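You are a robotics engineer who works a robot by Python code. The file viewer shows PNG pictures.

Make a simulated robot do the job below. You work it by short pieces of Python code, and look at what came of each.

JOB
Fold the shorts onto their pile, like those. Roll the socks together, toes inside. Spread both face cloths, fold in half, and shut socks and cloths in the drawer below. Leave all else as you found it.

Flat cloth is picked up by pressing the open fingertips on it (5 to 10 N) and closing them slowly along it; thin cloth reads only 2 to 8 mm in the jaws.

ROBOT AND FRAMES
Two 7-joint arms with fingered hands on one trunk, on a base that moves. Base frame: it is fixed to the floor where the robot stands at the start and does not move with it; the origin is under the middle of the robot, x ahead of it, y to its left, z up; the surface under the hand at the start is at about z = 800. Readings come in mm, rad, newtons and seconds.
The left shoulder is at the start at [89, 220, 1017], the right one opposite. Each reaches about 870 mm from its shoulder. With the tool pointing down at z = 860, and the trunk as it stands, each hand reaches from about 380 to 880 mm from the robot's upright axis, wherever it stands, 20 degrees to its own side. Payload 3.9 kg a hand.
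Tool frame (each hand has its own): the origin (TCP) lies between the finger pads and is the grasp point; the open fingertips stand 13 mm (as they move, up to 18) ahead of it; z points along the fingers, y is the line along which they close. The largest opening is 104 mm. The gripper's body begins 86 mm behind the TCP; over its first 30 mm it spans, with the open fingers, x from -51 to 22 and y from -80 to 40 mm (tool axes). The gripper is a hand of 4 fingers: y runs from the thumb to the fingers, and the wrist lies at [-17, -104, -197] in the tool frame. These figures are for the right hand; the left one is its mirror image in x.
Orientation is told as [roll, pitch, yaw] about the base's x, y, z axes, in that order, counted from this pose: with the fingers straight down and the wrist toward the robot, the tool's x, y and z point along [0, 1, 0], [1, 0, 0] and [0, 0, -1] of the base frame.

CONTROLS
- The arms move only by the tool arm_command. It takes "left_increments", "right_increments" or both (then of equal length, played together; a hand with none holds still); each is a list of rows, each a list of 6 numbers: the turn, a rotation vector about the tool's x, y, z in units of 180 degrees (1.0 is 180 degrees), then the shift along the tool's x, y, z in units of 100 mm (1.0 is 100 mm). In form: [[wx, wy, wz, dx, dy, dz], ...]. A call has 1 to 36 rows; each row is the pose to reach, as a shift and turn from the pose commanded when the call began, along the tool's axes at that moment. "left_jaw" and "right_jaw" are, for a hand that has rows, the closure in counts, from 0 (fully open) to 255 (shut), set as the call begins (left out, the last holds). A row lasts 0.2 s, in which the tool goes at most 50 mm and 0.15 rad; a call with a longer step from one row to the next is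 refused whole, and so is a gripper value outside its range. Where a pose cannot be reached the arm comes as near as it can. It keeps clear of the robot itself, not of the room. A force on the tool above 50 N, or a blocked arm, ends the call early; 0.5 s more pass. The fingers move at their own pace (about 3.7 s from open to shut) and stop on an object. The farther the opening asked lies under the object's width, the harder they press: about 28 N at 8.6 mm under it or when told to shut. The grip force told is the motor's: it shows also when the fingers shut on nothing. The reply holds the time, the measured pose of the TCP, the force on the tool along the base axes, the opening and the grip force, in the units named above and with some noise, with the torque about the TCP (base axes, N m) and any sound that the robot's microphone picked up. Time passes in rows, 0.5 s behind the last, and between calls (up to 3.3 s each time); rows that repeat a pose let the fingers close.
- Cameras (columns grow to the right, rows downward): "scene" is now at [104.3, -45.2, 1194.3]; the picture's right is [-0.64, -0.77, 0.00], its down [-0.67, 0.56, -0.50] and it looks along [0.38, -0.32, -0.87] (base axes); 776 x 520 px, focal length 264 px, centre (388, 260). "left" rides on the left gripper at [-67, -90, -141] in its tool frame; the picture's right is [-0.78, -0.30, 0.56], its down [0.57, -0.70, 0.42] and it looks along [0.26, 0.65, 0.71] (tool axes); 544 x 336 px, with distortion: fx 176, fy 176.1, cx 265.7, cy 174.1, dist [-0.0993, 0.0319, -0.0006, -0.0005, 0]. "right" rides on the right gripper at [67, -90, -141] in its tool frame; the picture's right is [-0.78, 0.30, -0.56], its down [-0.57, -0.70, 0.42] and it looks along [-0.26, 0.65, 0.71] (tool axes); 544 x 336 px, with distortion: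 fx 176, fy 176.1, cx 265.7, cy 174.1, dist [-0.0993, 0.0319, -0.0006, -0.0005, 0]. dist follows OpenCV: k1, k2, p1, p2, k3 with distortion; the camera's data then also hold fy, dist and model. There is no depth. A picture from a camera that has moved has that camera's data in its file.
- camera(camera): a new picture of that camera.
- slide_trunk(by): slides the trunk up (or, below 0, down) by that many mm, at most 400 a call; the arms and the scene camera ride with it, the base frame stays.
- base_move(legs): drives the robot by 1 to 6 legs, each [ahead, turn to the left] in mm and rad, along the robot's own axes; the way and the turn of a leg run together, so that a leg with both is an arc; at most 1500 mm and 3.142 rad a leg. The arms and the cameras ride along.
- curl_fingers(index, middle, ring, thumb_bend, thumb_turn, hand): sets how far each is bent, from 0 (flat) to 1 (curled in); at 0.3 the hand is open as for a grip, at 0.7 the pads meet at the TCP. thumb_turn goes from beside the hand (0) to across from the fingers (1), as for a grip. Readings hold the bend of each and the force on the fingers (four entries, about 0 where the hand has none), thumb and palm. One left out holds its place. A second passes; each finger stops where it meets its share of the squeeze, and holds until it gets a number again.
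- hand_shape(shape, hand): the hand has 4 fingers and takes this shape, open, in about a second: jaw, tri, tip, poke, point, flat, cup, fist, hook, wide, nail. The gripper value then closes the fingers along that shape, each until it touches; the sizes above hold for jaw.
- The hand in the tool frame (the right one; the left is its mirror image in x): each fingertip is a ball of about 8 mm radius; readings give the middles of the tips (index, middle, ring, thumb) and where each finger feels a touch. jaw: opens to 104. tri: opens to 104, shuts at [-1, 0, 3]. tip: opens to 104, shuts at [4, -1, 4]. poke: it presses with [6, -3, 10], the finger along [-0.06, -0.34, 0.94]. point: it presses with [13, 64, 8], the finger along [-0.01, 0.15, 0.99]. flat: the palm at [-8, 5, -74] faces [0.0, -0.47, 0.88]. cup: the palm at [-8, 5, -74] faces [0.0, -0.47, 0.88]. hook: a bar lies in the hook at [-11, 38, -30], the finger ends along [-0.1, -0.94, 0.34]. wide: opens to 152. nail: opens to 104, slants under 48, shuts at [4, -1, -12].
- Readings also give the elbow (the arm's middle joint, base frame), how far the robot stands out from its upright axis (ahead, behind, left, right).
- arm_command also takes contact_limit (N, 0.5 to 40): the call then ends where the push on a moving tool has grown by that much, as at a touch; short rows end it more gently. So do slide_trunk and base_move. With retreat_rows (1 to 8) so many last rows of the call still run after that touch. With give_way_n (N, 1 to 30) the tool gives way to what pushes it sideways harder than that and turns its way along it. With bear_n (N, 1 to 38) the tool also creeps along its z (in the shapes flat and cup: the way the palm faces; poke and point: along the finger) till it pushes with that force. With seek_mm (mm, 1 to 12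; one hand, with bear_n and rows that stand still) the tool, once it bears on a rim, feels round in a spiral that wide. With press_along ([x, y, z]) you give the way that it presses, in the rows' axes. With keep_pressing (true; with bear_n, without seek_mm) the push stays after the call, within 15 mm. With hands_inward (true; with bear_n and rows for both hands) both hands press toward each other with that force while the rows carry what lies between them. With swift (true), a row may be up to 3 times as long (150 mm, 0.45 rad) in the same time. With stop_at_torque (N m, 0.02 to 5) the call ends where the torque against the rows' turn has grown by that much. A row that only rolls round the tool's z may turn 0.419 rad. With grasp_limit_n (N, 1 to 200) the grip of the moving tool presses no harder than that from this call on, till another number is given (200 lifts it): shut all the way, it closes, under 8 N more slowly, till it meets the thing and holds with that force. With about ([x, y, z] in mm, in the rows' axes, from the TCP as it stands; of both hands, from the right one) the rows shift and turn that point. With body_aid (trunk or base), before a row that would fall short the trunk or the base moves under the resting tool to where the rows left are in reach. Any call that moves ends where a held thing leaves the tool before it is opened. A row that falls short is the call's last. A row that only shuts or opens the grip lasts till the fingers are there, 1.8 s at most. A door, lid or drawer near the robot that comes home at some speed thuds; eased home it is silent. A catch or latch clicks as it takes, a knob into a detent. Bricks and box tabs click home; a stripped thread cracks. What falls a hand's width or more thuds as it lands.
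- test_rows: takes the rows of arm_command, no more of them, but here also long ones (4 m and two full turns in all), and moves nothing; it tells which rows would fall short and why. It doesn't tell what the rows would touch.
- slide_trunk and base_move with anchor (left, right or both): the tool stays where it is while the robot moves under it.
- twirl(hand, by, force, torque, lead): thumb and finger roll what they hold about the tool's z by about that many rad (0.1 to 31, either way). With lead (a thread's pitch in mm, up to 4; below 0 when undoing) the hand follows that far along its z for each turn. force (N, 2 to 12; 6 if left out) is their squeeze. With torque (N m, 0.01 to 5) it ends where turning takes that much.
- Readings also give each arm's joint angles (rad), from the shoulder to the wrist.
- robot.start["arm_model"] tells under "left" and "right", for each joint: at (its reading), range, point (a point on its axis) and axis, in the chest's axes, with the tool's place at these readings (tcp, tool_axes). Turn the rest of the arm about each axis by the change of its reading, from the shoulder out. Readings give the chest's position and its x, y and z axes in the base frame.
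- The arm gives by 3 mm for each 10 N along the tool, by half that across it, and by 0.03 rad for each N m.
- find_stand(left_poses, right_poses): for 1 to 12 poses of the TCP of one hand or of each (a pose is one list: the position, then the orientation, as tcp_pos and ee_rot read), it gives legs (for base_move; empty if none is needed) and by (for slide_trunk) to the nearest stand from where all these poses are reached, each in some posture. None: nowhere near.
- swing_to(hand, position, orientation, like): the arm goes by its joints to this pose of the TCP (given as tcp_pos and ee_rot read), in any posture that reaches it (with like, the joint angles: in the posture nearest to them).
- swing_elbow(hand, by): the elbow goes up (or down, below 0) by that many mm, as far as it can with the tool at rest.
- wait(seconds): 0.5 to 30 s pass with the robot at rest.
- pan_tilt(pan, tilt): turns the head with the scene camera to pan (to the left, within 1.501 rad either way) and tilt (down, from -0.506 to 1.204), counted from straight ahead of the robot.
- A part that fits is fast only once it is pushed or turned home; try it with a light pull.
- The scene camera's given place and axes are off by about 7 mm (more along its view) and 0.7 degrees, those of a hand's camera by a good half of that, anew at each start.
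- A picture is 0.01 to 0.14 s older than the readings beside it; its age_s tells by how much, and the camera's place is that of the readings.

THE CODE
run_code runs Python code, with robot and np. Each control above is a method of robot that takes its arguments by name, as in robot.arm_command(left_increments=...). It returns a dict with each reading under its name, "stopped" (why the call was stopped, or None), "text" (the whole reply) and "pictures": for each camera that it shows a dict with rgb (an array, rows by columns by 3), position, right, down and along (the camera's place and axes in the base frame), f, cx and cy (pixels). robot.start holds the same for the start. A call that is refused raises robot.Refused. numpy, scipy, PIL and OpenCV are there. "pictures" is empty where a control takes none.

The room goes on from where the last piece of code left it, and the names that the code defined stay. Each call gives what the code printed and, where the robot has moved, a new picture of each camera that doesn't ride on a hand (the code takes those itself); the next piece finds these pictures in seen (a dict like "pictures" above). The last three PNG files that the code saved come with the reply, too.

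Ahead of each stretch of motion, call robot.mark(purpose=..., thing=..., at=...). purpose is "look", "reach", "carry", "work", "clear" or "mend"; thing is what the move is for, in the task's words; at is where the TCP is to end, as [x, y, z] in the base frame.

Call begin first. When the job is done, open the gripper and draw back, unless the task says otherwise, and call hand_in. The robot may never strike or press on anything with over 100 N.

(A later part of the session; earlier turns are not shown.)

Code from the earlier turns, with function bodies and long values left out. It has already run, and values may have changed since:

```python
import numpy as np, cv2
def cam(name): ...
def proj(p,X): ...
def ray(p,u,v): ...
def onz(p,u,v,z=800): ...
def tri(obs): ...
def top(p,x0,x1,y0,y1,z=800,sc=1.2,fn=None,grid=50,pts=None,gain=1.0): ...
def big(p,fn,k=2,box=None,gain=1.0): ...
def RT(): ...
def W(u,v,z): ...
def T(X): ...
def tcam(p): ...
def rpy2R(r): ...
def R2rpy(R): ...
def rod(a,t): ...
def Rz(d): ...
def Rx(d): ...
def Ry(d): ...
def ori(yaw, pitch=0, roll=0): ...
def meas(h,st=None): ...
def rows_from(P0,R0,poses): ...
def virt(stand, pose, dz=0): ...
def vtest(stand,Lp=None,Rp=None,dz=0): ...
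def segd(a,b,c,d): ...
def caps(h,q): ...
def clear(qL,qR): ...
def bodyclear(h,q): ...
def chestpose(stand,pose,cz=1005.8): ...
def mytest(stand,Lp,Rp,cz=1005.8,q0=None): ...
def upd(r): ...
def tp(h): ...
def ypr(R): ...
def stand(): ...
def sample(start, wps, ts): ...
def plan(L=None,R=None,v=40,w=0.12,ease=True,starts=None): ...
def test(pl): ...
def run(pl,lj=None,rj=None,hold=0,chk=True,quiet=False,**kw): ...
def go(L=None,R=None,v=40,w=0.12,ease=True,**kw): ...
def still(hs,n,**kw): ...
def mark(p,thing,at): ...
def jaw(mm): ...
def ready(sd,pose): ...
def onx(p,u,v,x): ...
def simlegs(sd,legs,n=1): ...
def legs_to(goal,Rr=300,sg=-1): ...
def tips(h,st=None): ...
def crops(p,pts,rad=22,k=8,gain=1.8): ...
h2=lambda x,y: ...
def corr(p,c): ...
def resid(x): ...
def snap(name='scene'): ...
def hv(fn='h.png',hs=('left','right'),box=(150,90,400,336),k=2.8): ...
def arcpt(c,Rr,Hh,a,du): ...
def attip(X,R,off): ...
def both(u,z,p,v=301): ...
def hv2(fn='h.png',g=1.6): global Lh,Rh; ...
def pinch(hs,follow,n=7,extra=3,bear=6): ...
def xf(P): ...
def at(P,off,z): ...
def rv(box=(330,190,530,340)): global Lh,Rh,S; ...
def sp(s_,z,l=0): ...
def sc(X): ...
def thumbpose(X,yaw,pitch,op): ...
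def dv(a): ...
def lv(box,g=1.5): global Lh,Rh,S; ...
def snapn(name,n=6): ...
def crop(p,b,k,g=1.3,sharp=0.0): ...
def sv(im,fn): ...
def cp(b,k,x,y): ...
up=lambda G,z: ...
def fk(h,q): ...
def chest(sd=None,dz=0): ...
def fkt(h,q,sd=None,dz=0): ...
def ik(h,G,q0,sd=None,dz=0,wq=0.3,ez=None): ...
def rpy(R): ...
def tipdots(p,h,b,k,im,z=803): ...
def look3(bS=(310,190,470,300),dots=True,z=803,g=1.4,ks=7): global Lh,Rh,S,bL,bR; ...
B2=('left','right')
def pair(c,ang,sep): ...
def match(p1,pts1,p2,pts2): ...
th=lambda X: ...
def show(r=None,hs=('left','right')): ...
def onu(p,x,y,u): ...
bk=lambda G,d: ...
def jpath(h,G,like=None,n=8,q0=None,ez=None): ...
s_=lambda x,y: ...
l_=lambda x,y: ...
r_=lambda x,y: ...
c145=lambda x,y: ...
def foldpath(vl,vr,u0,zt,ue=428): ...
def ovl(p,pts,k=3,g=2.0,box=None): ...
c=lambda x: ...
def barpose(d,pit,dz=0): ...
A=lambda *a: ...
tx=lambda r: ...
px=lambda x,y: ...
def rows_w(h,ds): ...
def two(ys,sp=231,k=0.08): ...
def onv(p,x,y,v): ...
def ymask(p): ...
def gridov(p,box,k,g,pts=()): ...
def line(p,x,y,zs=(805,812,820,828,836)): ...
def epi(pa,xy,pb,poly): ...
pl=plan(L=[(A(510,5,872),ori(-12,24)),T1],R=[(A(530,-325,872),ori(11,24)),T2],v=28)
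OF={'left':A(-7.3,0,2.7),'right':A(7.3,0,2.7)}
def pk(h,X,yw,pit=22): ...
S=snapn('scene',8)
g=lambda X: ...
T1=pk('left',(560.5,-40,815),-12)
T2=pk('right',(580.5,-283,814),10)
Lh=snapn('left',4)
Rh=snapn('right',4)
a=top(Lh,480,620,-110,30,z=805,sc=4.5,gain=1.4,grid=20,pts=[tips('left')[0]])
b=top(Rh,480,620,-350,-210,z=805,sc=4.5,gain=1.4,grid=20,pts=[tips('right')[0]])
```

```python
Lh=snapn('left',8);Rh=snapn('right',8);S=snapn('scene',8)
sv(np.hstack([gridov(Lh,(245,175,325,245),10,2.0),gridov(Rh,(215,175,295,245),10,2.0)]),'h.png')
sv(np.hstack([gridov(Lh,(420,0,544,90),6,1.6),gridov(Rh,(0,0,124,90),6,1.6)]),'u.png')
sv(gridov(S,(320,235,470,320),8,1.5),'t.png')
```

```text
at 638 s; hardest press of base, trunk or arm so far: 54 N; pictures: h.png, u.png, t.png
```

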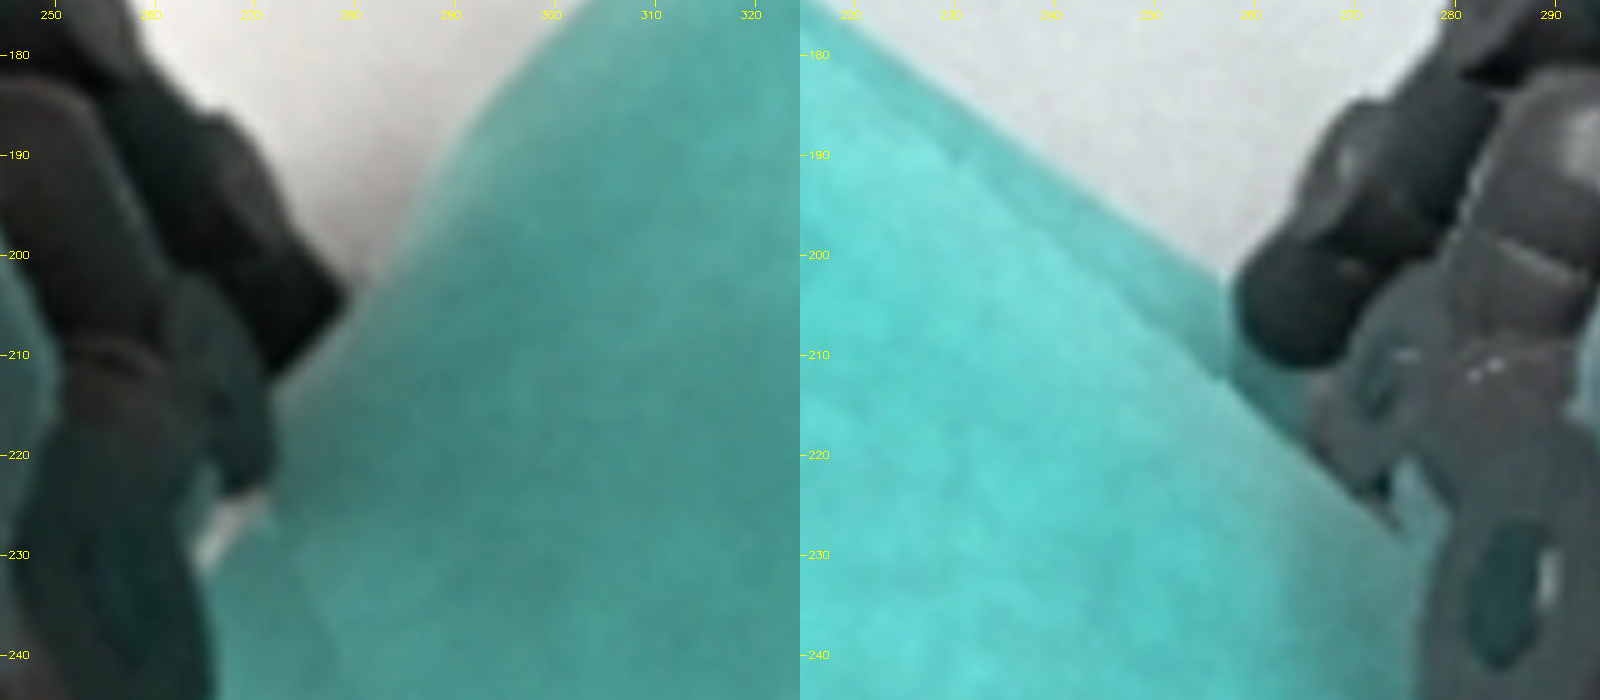

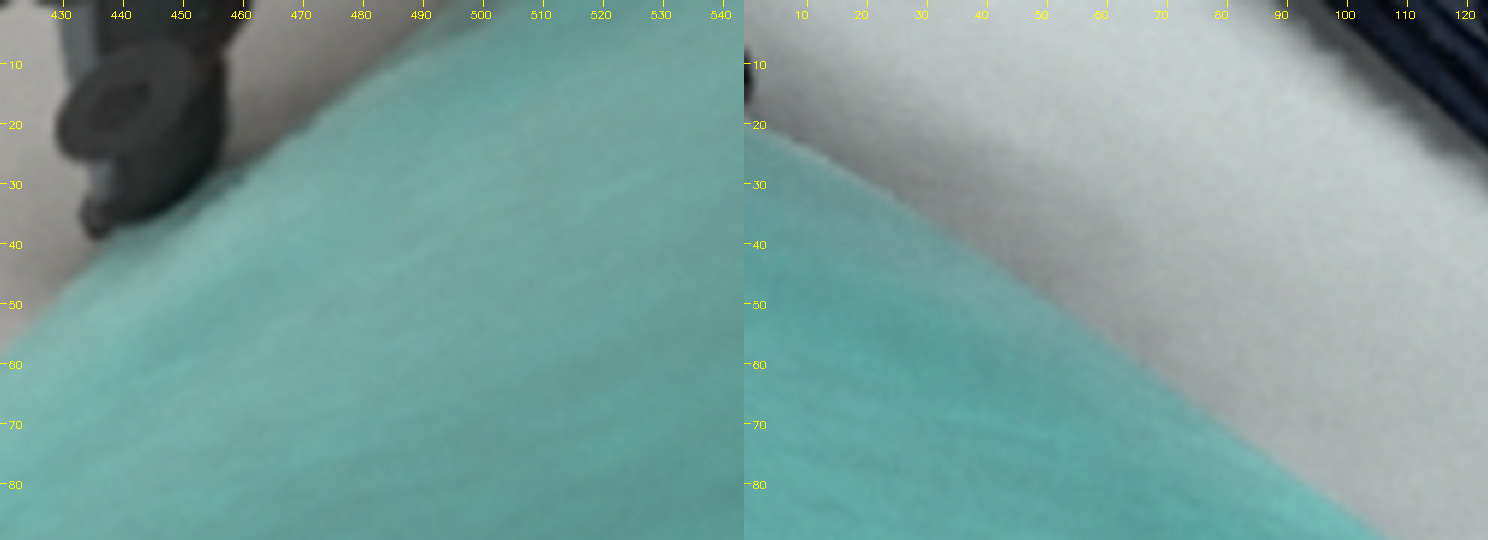

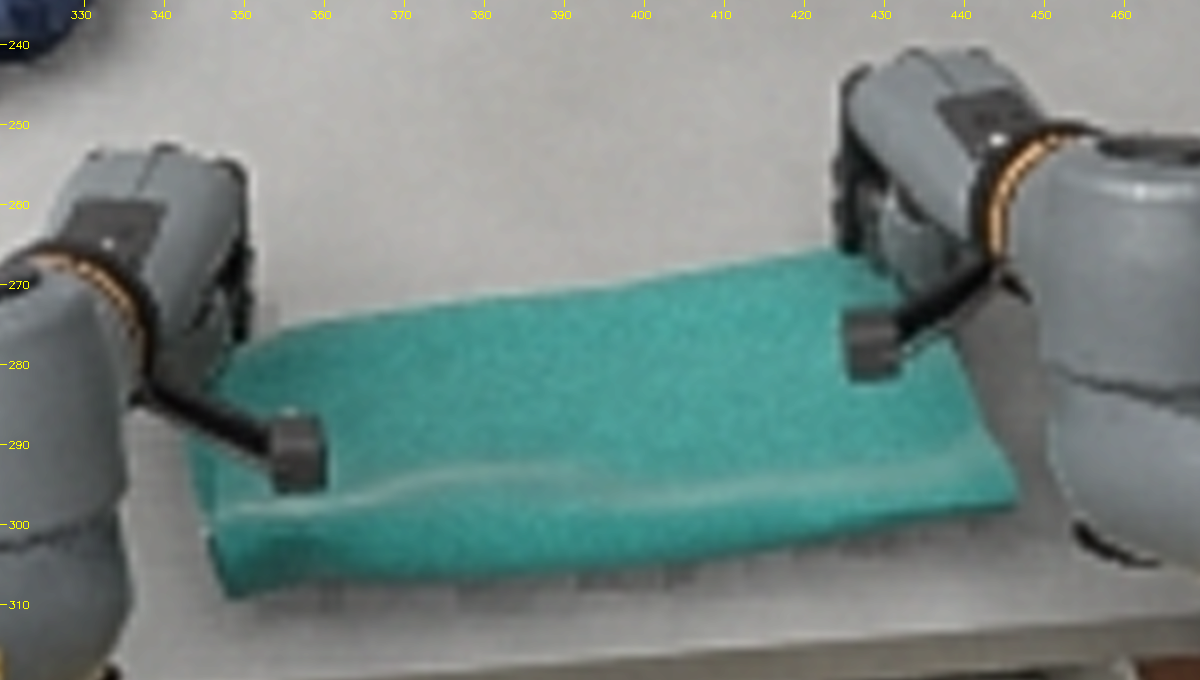

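```python
dl=[(0,0,0)]*3+[(-9*t,12*t,0) for t in (.2,.4,.6,.8,1,1)]
dr=[(-1.5,0,-1.5),(-1.5,0,-2),(-1.5,0,-2)]+[(-1.5-13*t,-12*t,-2) for t in (.2,.4,.6,.8,1,1)]
r=upd(robot.arm_command(left_increments=rows_w('left',dl),right_increments=rows_w('right',dr),bear_n=5));show(r)
print(tips('left')[0],tips('right')[0])
Lh=snapn('left',6);Rh=snapn('right',6);S=snapn('scene',8)
sv(np.hstack([gridov(Lh,(235,165,345,265),7,2.0),gridov(Rh,(195,165,305,265),7,2.0)]),'h.png')
sv(gridov(S,(320,235,470,320),8,1.5),'t.png')
```

```text
t 640.7 stopped: None | left joints allow a turn about the tool's z of: [1.222, -1.396] right joints allow a turn about the tool's z of: [1.745, -0.873] hardest press of base, trunk or arm so far: 54 N stops so far: 1
  left [551.6 -20.7 811.4] ypr [-11.8  22.3  -0.1] F [-0.2 -1.   4.6] open 0.0 grip 0.0 ff [0.0, 0.1, 0.1, 0.1, 0.0, 0.0]
  right [ 567.  -302.3  809. ] ypr [10.  22.2  0.1] F [1.  0.7 5.3] open 0.0 grip 0.1 ff [0.0, 0.0, 0.0, 0.0, 0.0, 0.0]
  elbows [ 106.  214. 1040.] [  94. -458. 1065.] chest z 1215.7
[551.1 -28.1 808.9] [ 566.4 -295.3  806.8]
at 641 s; hardest press of base, trunk or arm so far: 54 N; pictures: scene, h.png, t.png
```

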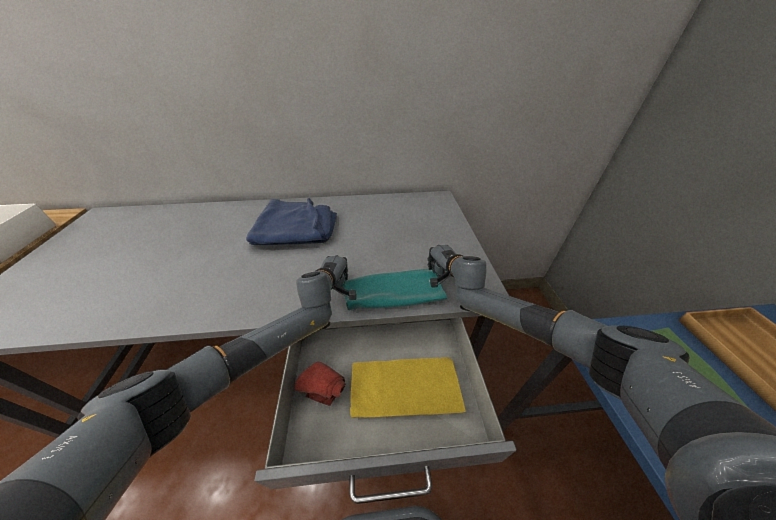

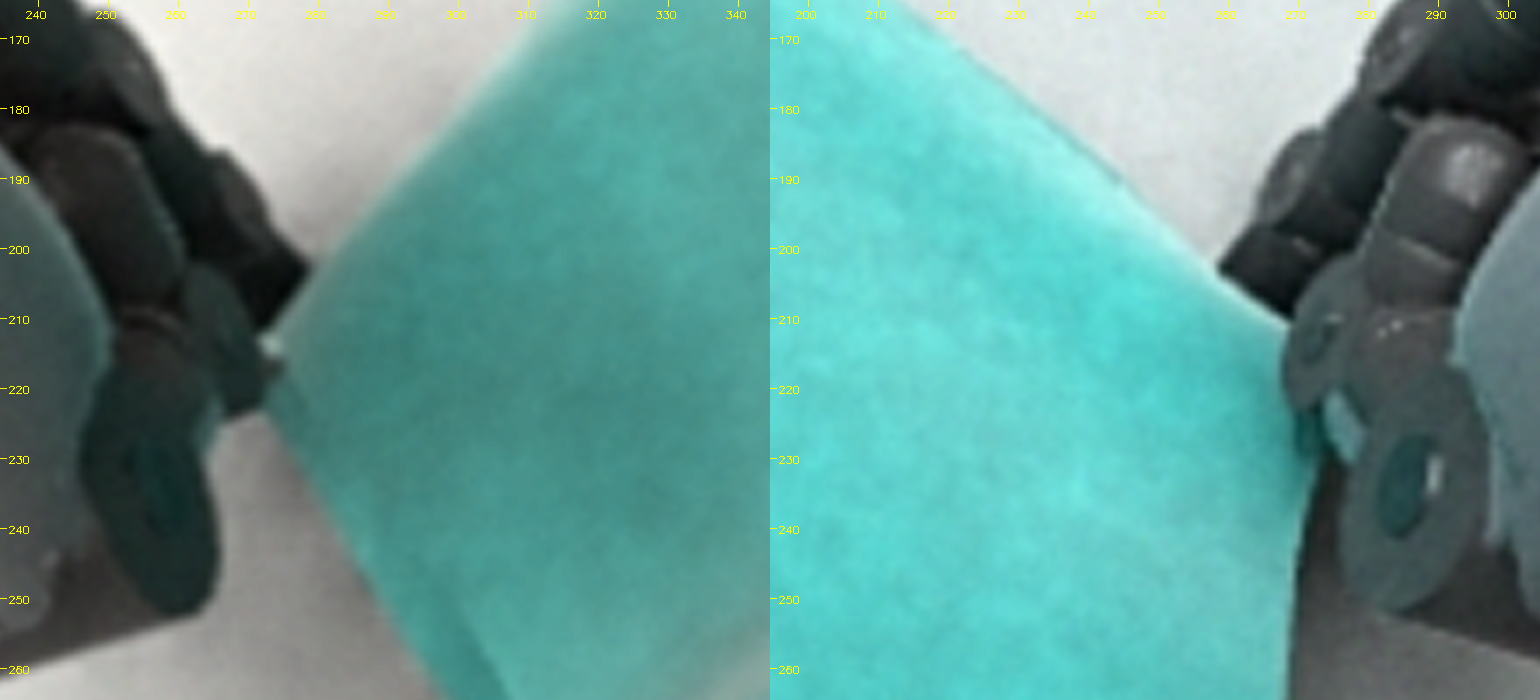

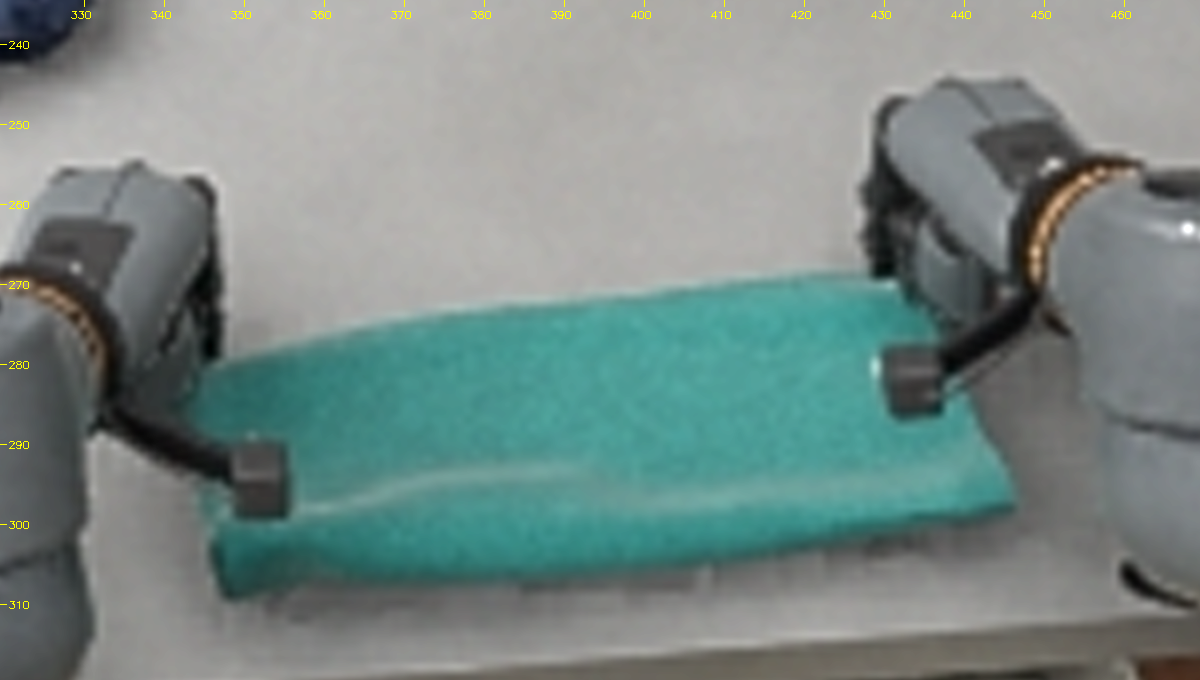

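```python
PLc,RLc=tp('left');PRc,RRc=tp('right')
dl=[(0,1.5,-1),(0,3,-1),(0,3,-1),(2,4,6),(2,4,20),(-8,2,38)]
dr=[(-1,-3,-1),(-2,-7,-1),(-2,-8,-1),(1,-8,6),(1,-8,20),(-8,-6,40)]
tail=plan(L=[(A(480,-45,875),ori(-8,28)),(A(430,-56,872),ori(-4,34))],R=[(A(490,-300,875),ori(8,28)),(A(440,-292,872),ori(4,34))],v=26,starts={'left':(PLc+dl[-1],RLc),'right':(PRc+dr[-1],RRc)})
run({'left':[(PLc+d_,RLc) for d_ in dl]+tail['left'],'right':[(PRc+d_,RRc) for d_ in dr]+tail['right']})
Lh=snapn('left',6);Rh=snapn('right',6);S=snapn('scene',10)
sv(np.hstack([ovl(Lh,[],2,1.6,(160,0,544,336)),ovl(Rh,[],2,1.6,(0,0,384,336))]),'h.png')
top(S,400,620,-350,20,z=806,sc=3.6,gain=1.5,grid=20,fn='t.png');
```

```text
t 643.9 stopped: None | left joints allow a turn about the tool's z of: [4.538, -1.745] right joints allow a turn about the tool's z of: [2.967, -5.76] hardest press of base, trunk or arm so far: 54 N stops so far: 1
  left [431.1 -55.1 868.6] ypr [-4.4 33.6  0.4] F [-0.9 -0.1 -0.2] open 0.0 grip 0.1 ff [0.0, 0.0, 0.0, 0.1, 0.1, 0.1]
  right [ 440.8 -292.3  869.5] ypr [ 3.9 33.6  0.2] F [ 1.  -0.3  1.3] open 0.0 grip 0.1 ff [0.0, 0.0, 0.0, 0.1, 0.1, 0.1]
  elbows [  42.  259. 1005.] [ -14. -535. 1056.] chest z 1215.7
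at 644 s; hardest press of base, trunk or arm so far: 54 N; pictures: scene, h.png, t.png
```

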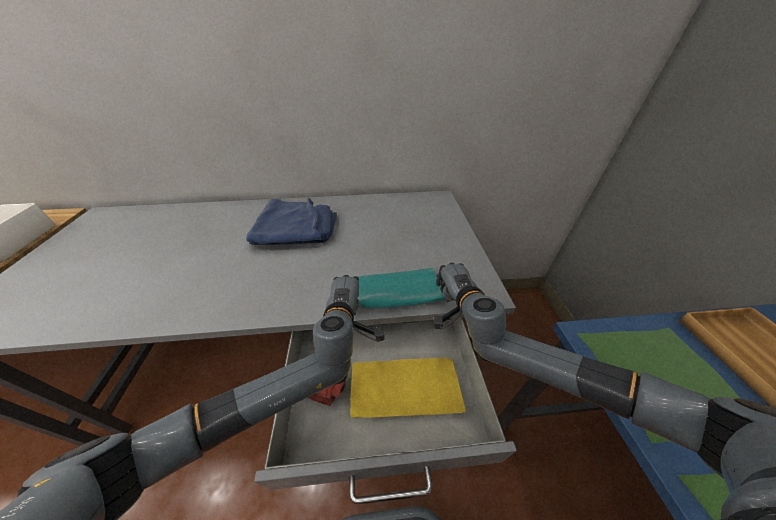

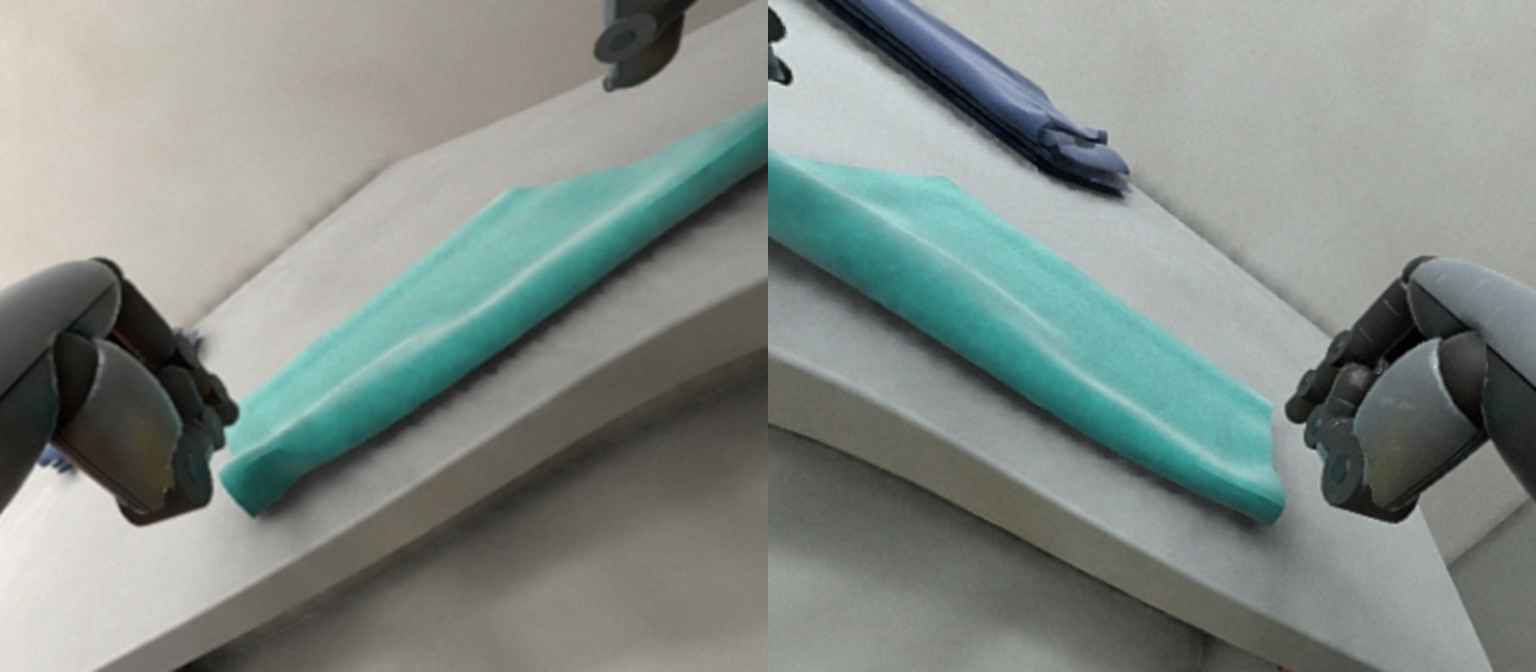

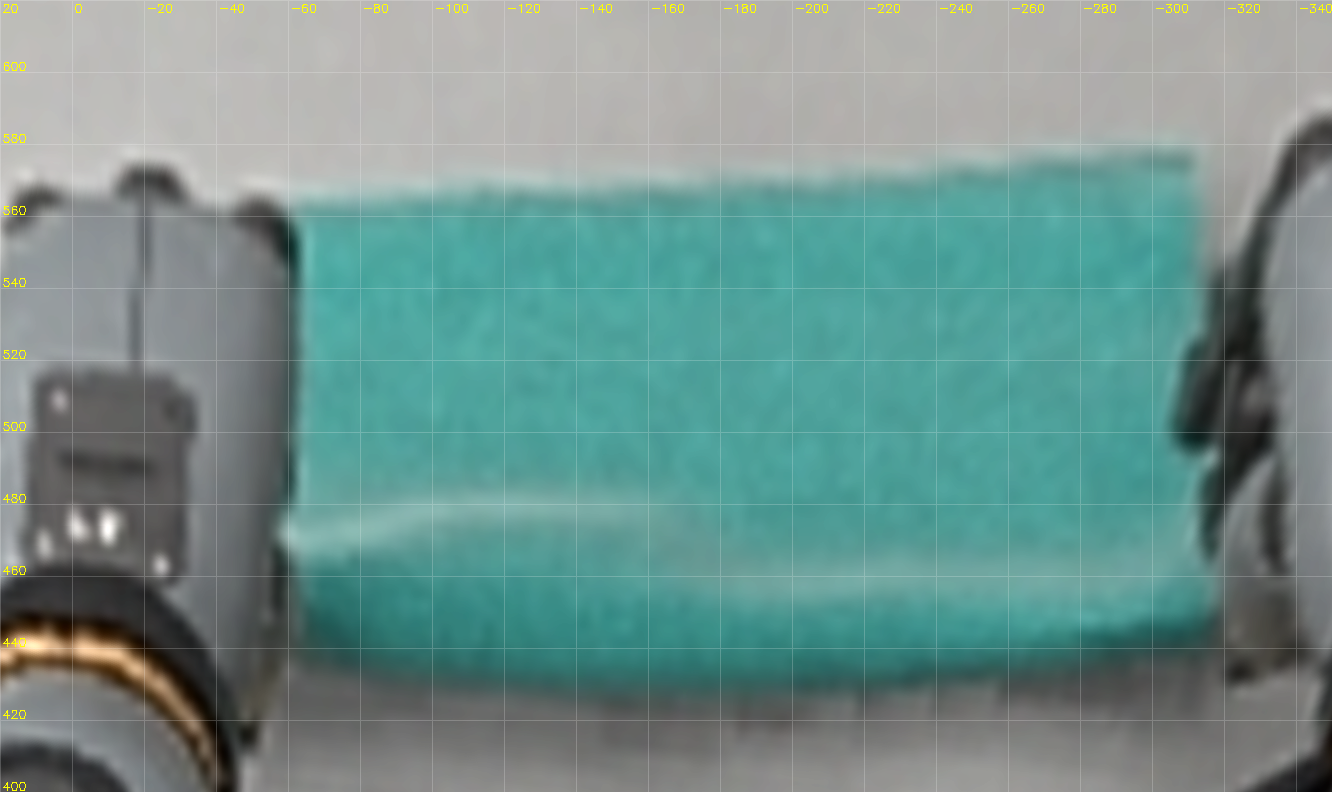

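```python
mark('reach','green face cloth',(420,-55,795))
r=upd(robot.hand_shape(shape='jaw',hand='left'));r=upd(robot.hand_shape(shape='jaw',hand='right'))
for h in B2:
    P,R=tp(h);print(h,((tips(h)-P)@R).round(1))
FO=A(0,59.5,3.5)
def fp(X,yw,pit):
    R=ori(yw,pit);return (A(*X)-R@FO,R)
Lw=[fp((470,-55,862),-1,26),fp((471,-55,824),0,22)];Rw=[fp((481,-285,862),3,26),fp((482,-285,824),3,22)]
print([x[0].round() for x in Lw+Rw])
dL=[fp((471,-55,813.5),0,22),fp((431,-55,813.5),-1,33),fp((391,-55,813.5),-2,45)];dR=[fp((482,-285,812.5),3,22),fp((436,-285,812.5),3,33),fp((391,-285,812.5),2,45)]
print(test(plan(L=Lw+dL,R=Rw+dR,v=20)))
```

```text
left [[-12.1  57.7   3.3]
 [ 11.4  59.8   4.1]
 [ 34.8  60.1   1.5]
 [  0.7 -60.4   0.8]]
right [[ 11.1  57.    3.4]
 [-10.8  54.1   5. ]
 [-33.7  51.3   1.5]
 [  1.3 -56.1   2.2]]
[array([415., -54., 839.]), array([415., -55., 805.]), array([ 426., -288.,  839.]), array([ 426., -288.,  805.])]
every row is in reach
at 647 s; hardest press of base, trunk or arm so far: 54 N; pictures: scene
```

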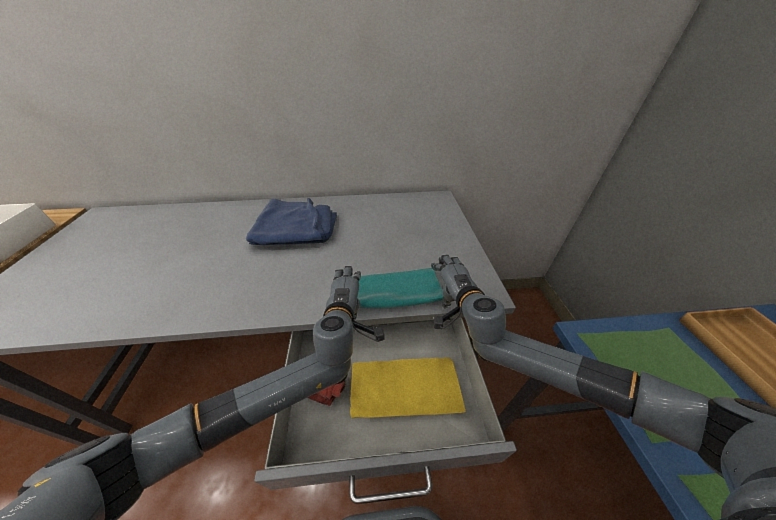

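```python
go(L=Lw+dL[:1],R=Rw+dR[:1],v=14)
print(tips('left'),tips('right'))
Lh=snapn('left',4);Rh=snapn('right',4);S=snapn('scene',6)
sv(np.hstack([ovl(Lh,[],3,1.6,(180,110,420,310)),ovl(Rh,[],3,1.6,(120,110,360,310))]),'h.png')
```

```text
t 651.0 stopped: None | left joints allow a turn about the tool's z of: [6.283, -1.571] right joints allow a turn about the tool's z of: [2.967, -5.934] hardest press of base, trunk or arm so far: 54 N stops so far: 1
  left [414.2 -55.1 795.5] ypr [-0.1 22.4  0.1] F [-1.6  0.6  2.7] open 96.6 grip 0.0 ff [0.0, 0.0, 0.0, 0.1, 0.0, 0.0]
  right [ 425.5 -287.6  794.8] ypr [ 3.1 22.5 -0. ] F [ 1.  -0.7  1.6] open 94.8 grip 0.0 ff [0.0, 0.1, 0.1, 0.0, 0.1, 0.0]
  elbows [ 39. 236. 991.] [   0. -520. 1045.] chest z 1215.8
[[470.8 -67.7 815.4]
 [472.7 -44.8 814.6]
 [470.4 -20.4 817.1]
 [358.7 -54.2 771.7]] [[ 478.  -273.3  812.5]
 [ 482.2 -295.9  813.7]
 [ 481.5 -319.6  817.6]
 [ 370.2 -290.9  770.7]]
at 658 s; hardest press of base, trunk or arm so far: 54 N; pictures: scene, h.png
```

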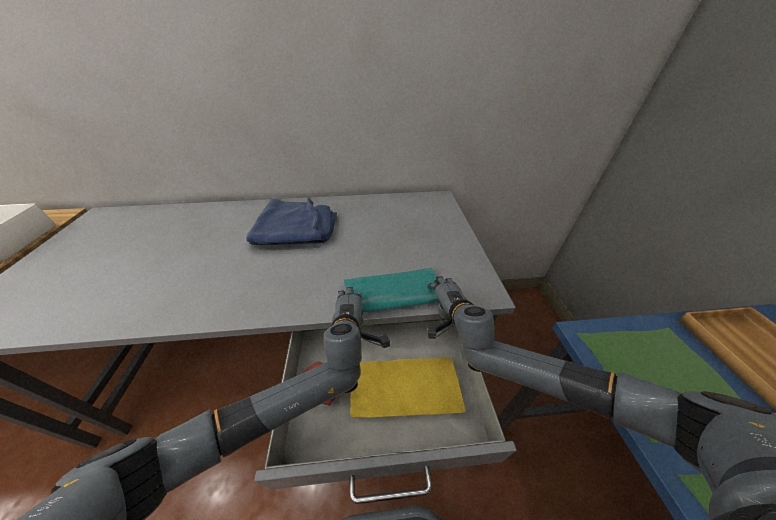

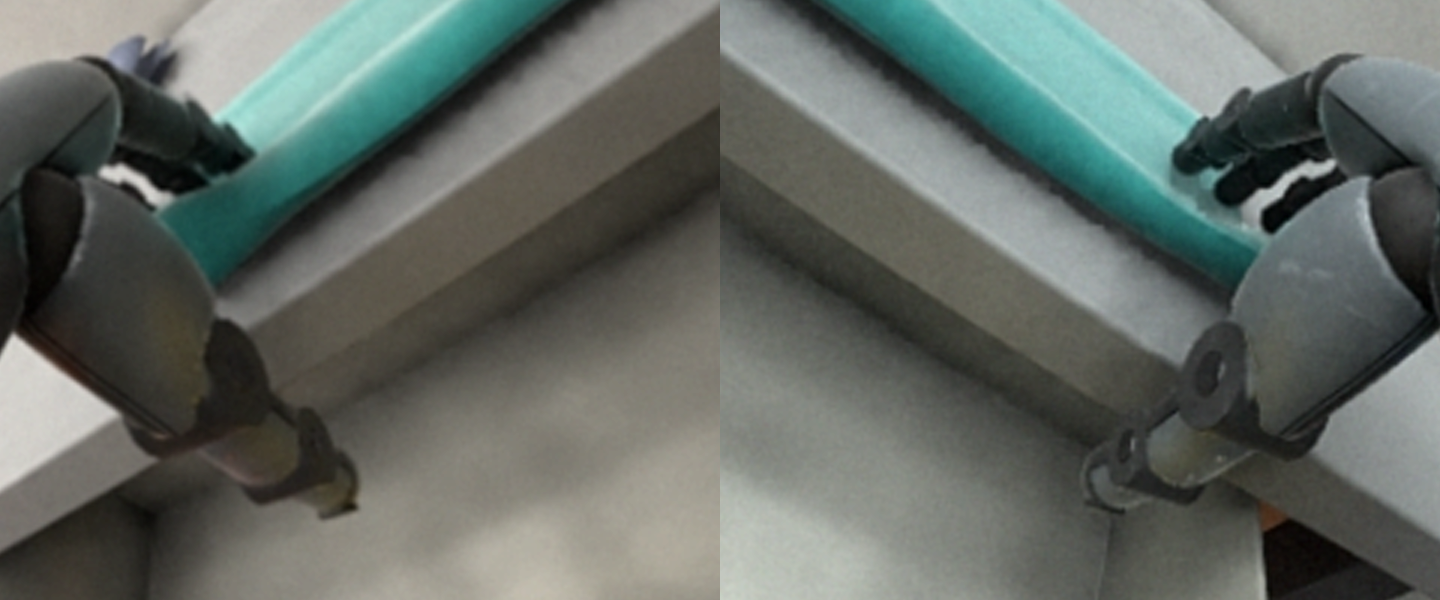

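```python
mark('work','green face cloth',(347,-55,774))
dL=[fp((468,-55,813),0,23),fp((431,-55,813.5),-1,33),fp((391,-55,813.5),-2,45)];dR=[fp((479,-285,811),3,23),fp((436,-285,811.5),3,33),fp((391,-285,811.5),2,45)]
go(L=dL,R=dR,v=9,w=0.05)
print(tips('left'),tips('right'))
Lh=snapn('left',3);Rh=snapn('right',3);S=snapn('scene',6)
sv(np.hstack([ovl(Lh,[],3,1.8,(180,80,420,310)),ovl(Rh,[],3,1.8,(120,80,360,310))]),'h.png')
top(S,300,560,-360,20,z=806,sc=3,gain=1.5,grid=20,fn='t.png');
```

```text
t 661.4 stopped: None | left joints allow a turn about the tool's z of: [4.014, -1.571] right joints allow a turn about the tool's z of: [2.269, -2.443] hardest press of base, trunk or arm so far: 54 N stops so far: 1
  left [344.6 -54.1 774.9] ypr [-1.8 45.  -0.2] F [-4.  -0.5  3.2] open 92.8 grip 0.1 ff [0.0, 0.1, 0.0, 0.1, 0.0, 0.1]
  right [ 345.  -286.8  773.9] ypr [ 1.7 45.   0. ] F [ 0.1 -1.   4. ] open 93.1 grip 0.0 ff [0.0, 0.1, 0.0, 0.0, 0.1, 0.0]
  elbows [-10. 252. 972.] [ -84. -514. 1007.] chest z 1215.1
[[380.6 -65.7 802.6]
 [390.4 -44.  814.6]
 [389.3 -20.8 816.3]
 [302.5 -52.1 731.6]] [[ 383.7 -274.3  806.2]
 [ 390.2 -296.1  812.3]
 [ 387.4 -320.4  815.7]
 [ 303.  -288.3  730.4]]
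at 667 s; hardest press of base, trunk or arm so far: 54 N; pictures: scene, h.png, t.png
```

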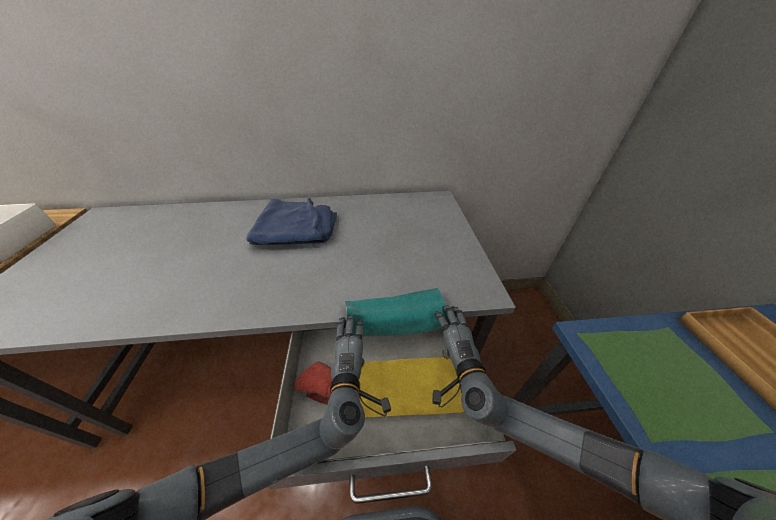

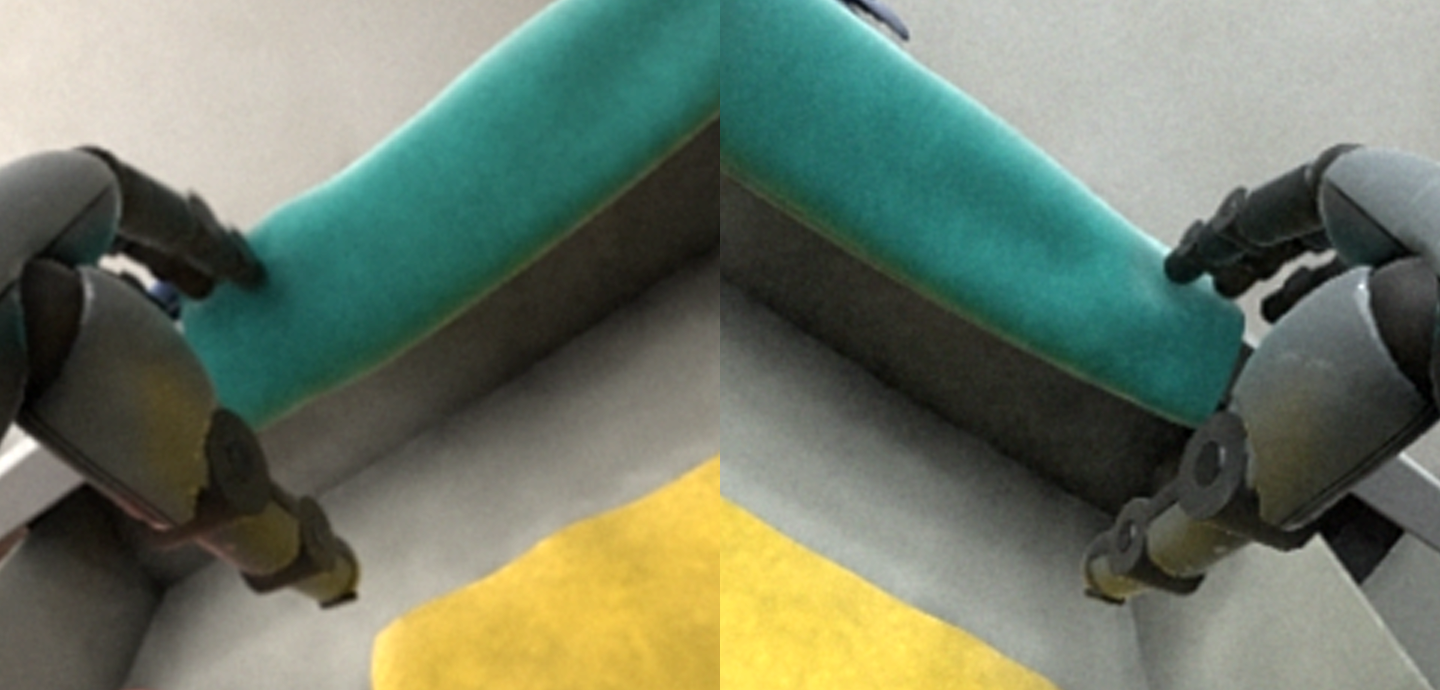

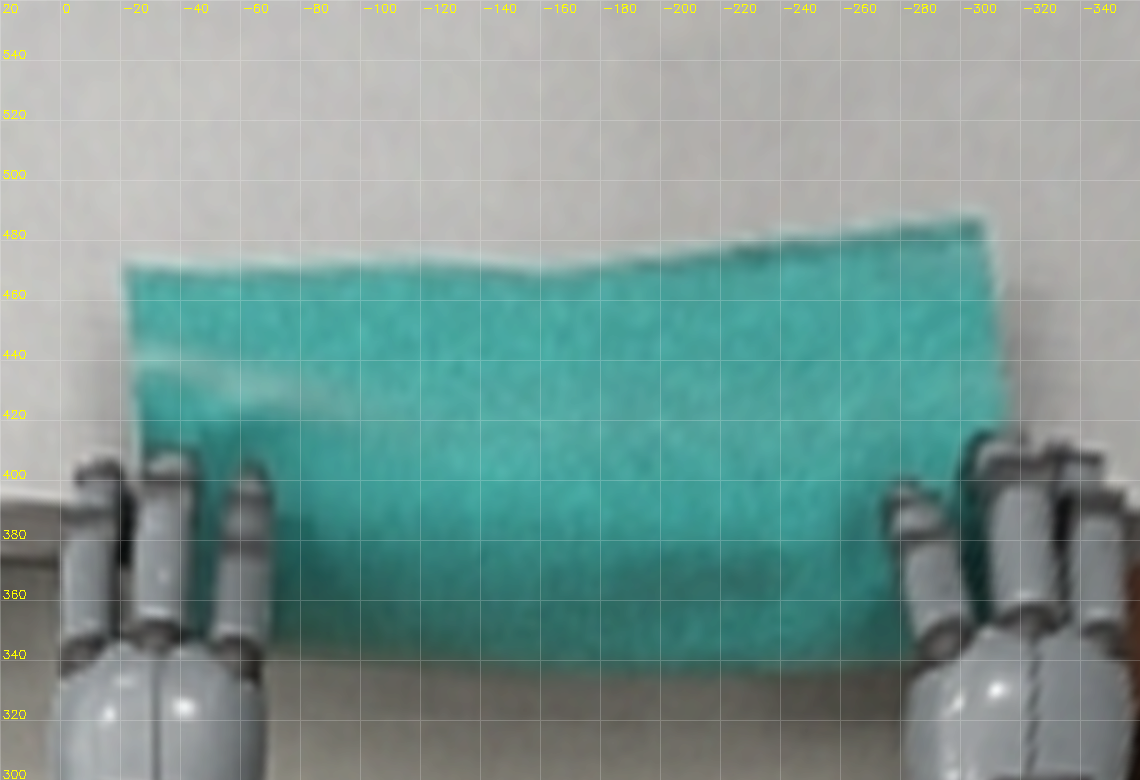

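```python
Lh=snapn('left',4);Rh=snapn('right',4);S=snapn('scene',6)
print(np.round(Lh['position']),np.round(Rh['position']))
for uu in (345,360,375):
    print(uu,'L',[onu(Lh,180+x/3,80+y/3,uu).round().tolist() for x,y in((262,425),(440,325),(700,130))],'R',[onu(Rh,120+(x-720)/3,80+y/3,uu).round().tolist() for x,y in((1190,427),(1000,340),(740,175))])
for X in ((343,-75,806),(335,-170,806),(338,-265,806)):
    xy=proj(S,A(*X));print([onz(S,*xy,z).round().tolist() for z in (790,775,760)])
print(tips('left'),tips('right'))
sv(np.hstack([gridov(Lh,(220,120,360,260),5,2.2),gridov(Rh,(190,120,330,260),5,2.2)]),'h.png')
sv(gridov(S,(325,280,475,350),8,1.6),'t.png')
```

```text
[ 182. -115.  810.] [ 184. -221.  805.]
345 L [[345.0, -48.0, 761.0], [345.0, -114.0, 757.0], [345.0, -206.0, 762.0]] R [[345.0, -300.0, 764.0], [345.0, -232.0, 754.0], [345.0, -145.0, 751.0]]
360 L [[360.0, -41.0, 757.0], [360.0, -114.0, 752.0], [360.0, -214.0, 757.0]] R [[360.0, -308.0, 761.0], [360.0, -233.0, 749.0], [360.0, -138.0, 746.0]]
375 L [[375.0, -35.0, 752.0], [375.0, -114.0, 747.0], [375.0, -222.0, 753.0]] R [[375.0, -315.0, 757.0], [375.0, -234.0, 744.0], [375.0, -131.0, 741.0]]
[[353.0, -74.0, 790.0], [363.0, -74.0, 775.0], [372.0, -73.0, 760.0]]
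[[345.0, -172.0, 790.0], [354.0, -174.0, 775.0], [363.0, -175.0, 760.0]]
[[348.0, -269.0, 790.0], [357.0, -273.0, 775.0], [367.0, -277.0, 760.0]]
[[380.6 -65.7 802.6]
 [390.4 -44.  814.6]
 [389.3 -20.8 816.3]
 [302.5 -52.1 731.6]] [[ 383.7 -274.3  806.2]
 [ 390.2 -296.1  812.3]
 [ 387.4 -320.4  815.7]
 [ 303.  -288.3  730.4]]
at 676 s; hardest press of base, trunk or arm so far: 54 N; pictures: h.png, t.png
```

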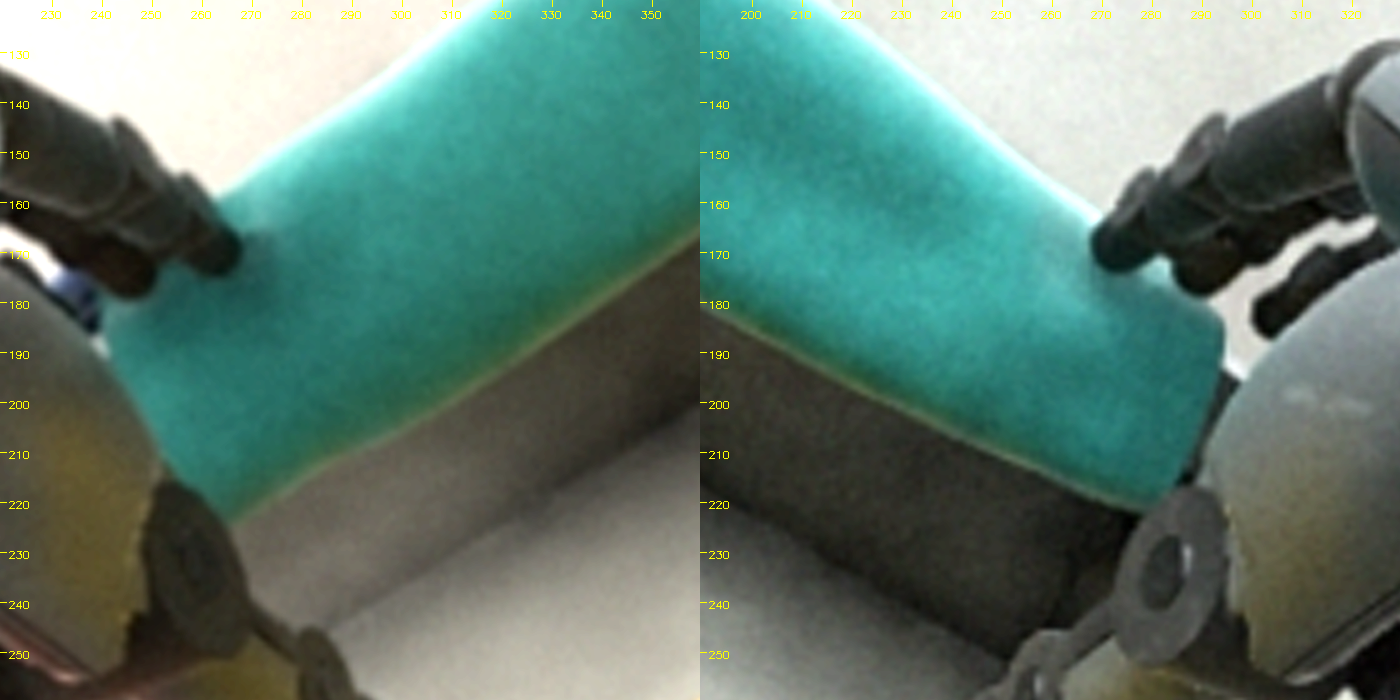

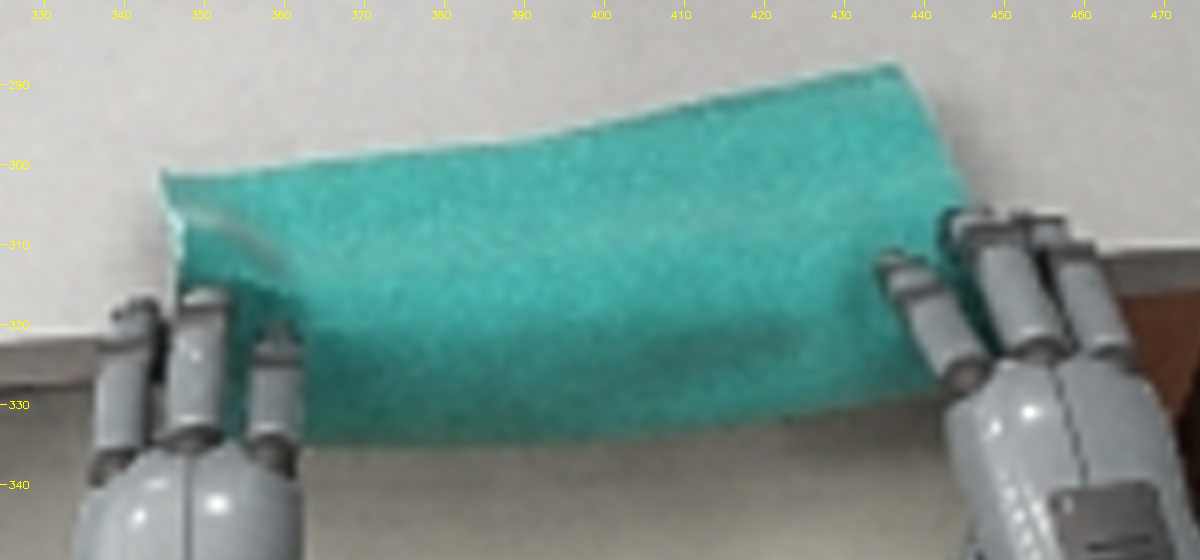

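```python
mark('mend','green face cloth',(360,-55,776))
r=upd(robot.arm_command(left_increments=[[0.]*6]*4,right_increments=[[0.]*6]*4,left_jaw=0,right_jaw=0));show(r)
print(tips('left'),tips('right'))
Lh=snap('left');Rh=snap('right');S=snapn('scene',2)
sv(np.hstack([gridov(Lh,(220,120,360,260),5,2.2),gridov(Rh,(190,120,330,260),5,2.2)]),'h.png')
sv(gridov(S,(325,280,475,350),8,1.6),'t.png')
```

```text
t 677.3 stopped: None | left joints allow a turn about the tool's z of: [4.014, -1.571] right joints allow a turn about the tool's z of: [2.269, -2.443] hardest press of base, trunk or arm so far: 54 N stops so far: 1
  left [344.  -53.7 775. ] ypr [-1.8 45.1 -0.2] F [-5.3 -0.4  3.2] open 93.7 grip 0.0 ff [0.1, 0.0, 0.0, 0.0, 0.1, 0.1]
  right [ 345.4 -286.8  773.7] ypr [ 1.7 45.  -0.1] F [-0.1 -0.4  4.4] open 92.2 grip 0.1 ff [0.0, 0.0, 0.0, 0.1, 0.0, 0.0]
  elbows [-10. 252. 972.] [ -84. -514. 1007.] chest z 1215.2
[[381.2 -66.  805.5]
 [389.8 -43.6 814.7]
 [388.7 -20.3 816.4]
 [302.  -51.7 731.7]] [[ 384.6 -273.9  805.7]
 [ 390.8 -296.1  813. ]
 [ 387.8 -320.5  815.5]
 [ 303.5 -288.4  730.2]]
at 679 s; hardest press of base, trunk or arm so far: 54 N; pictures: scene, h.png, t.png
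```

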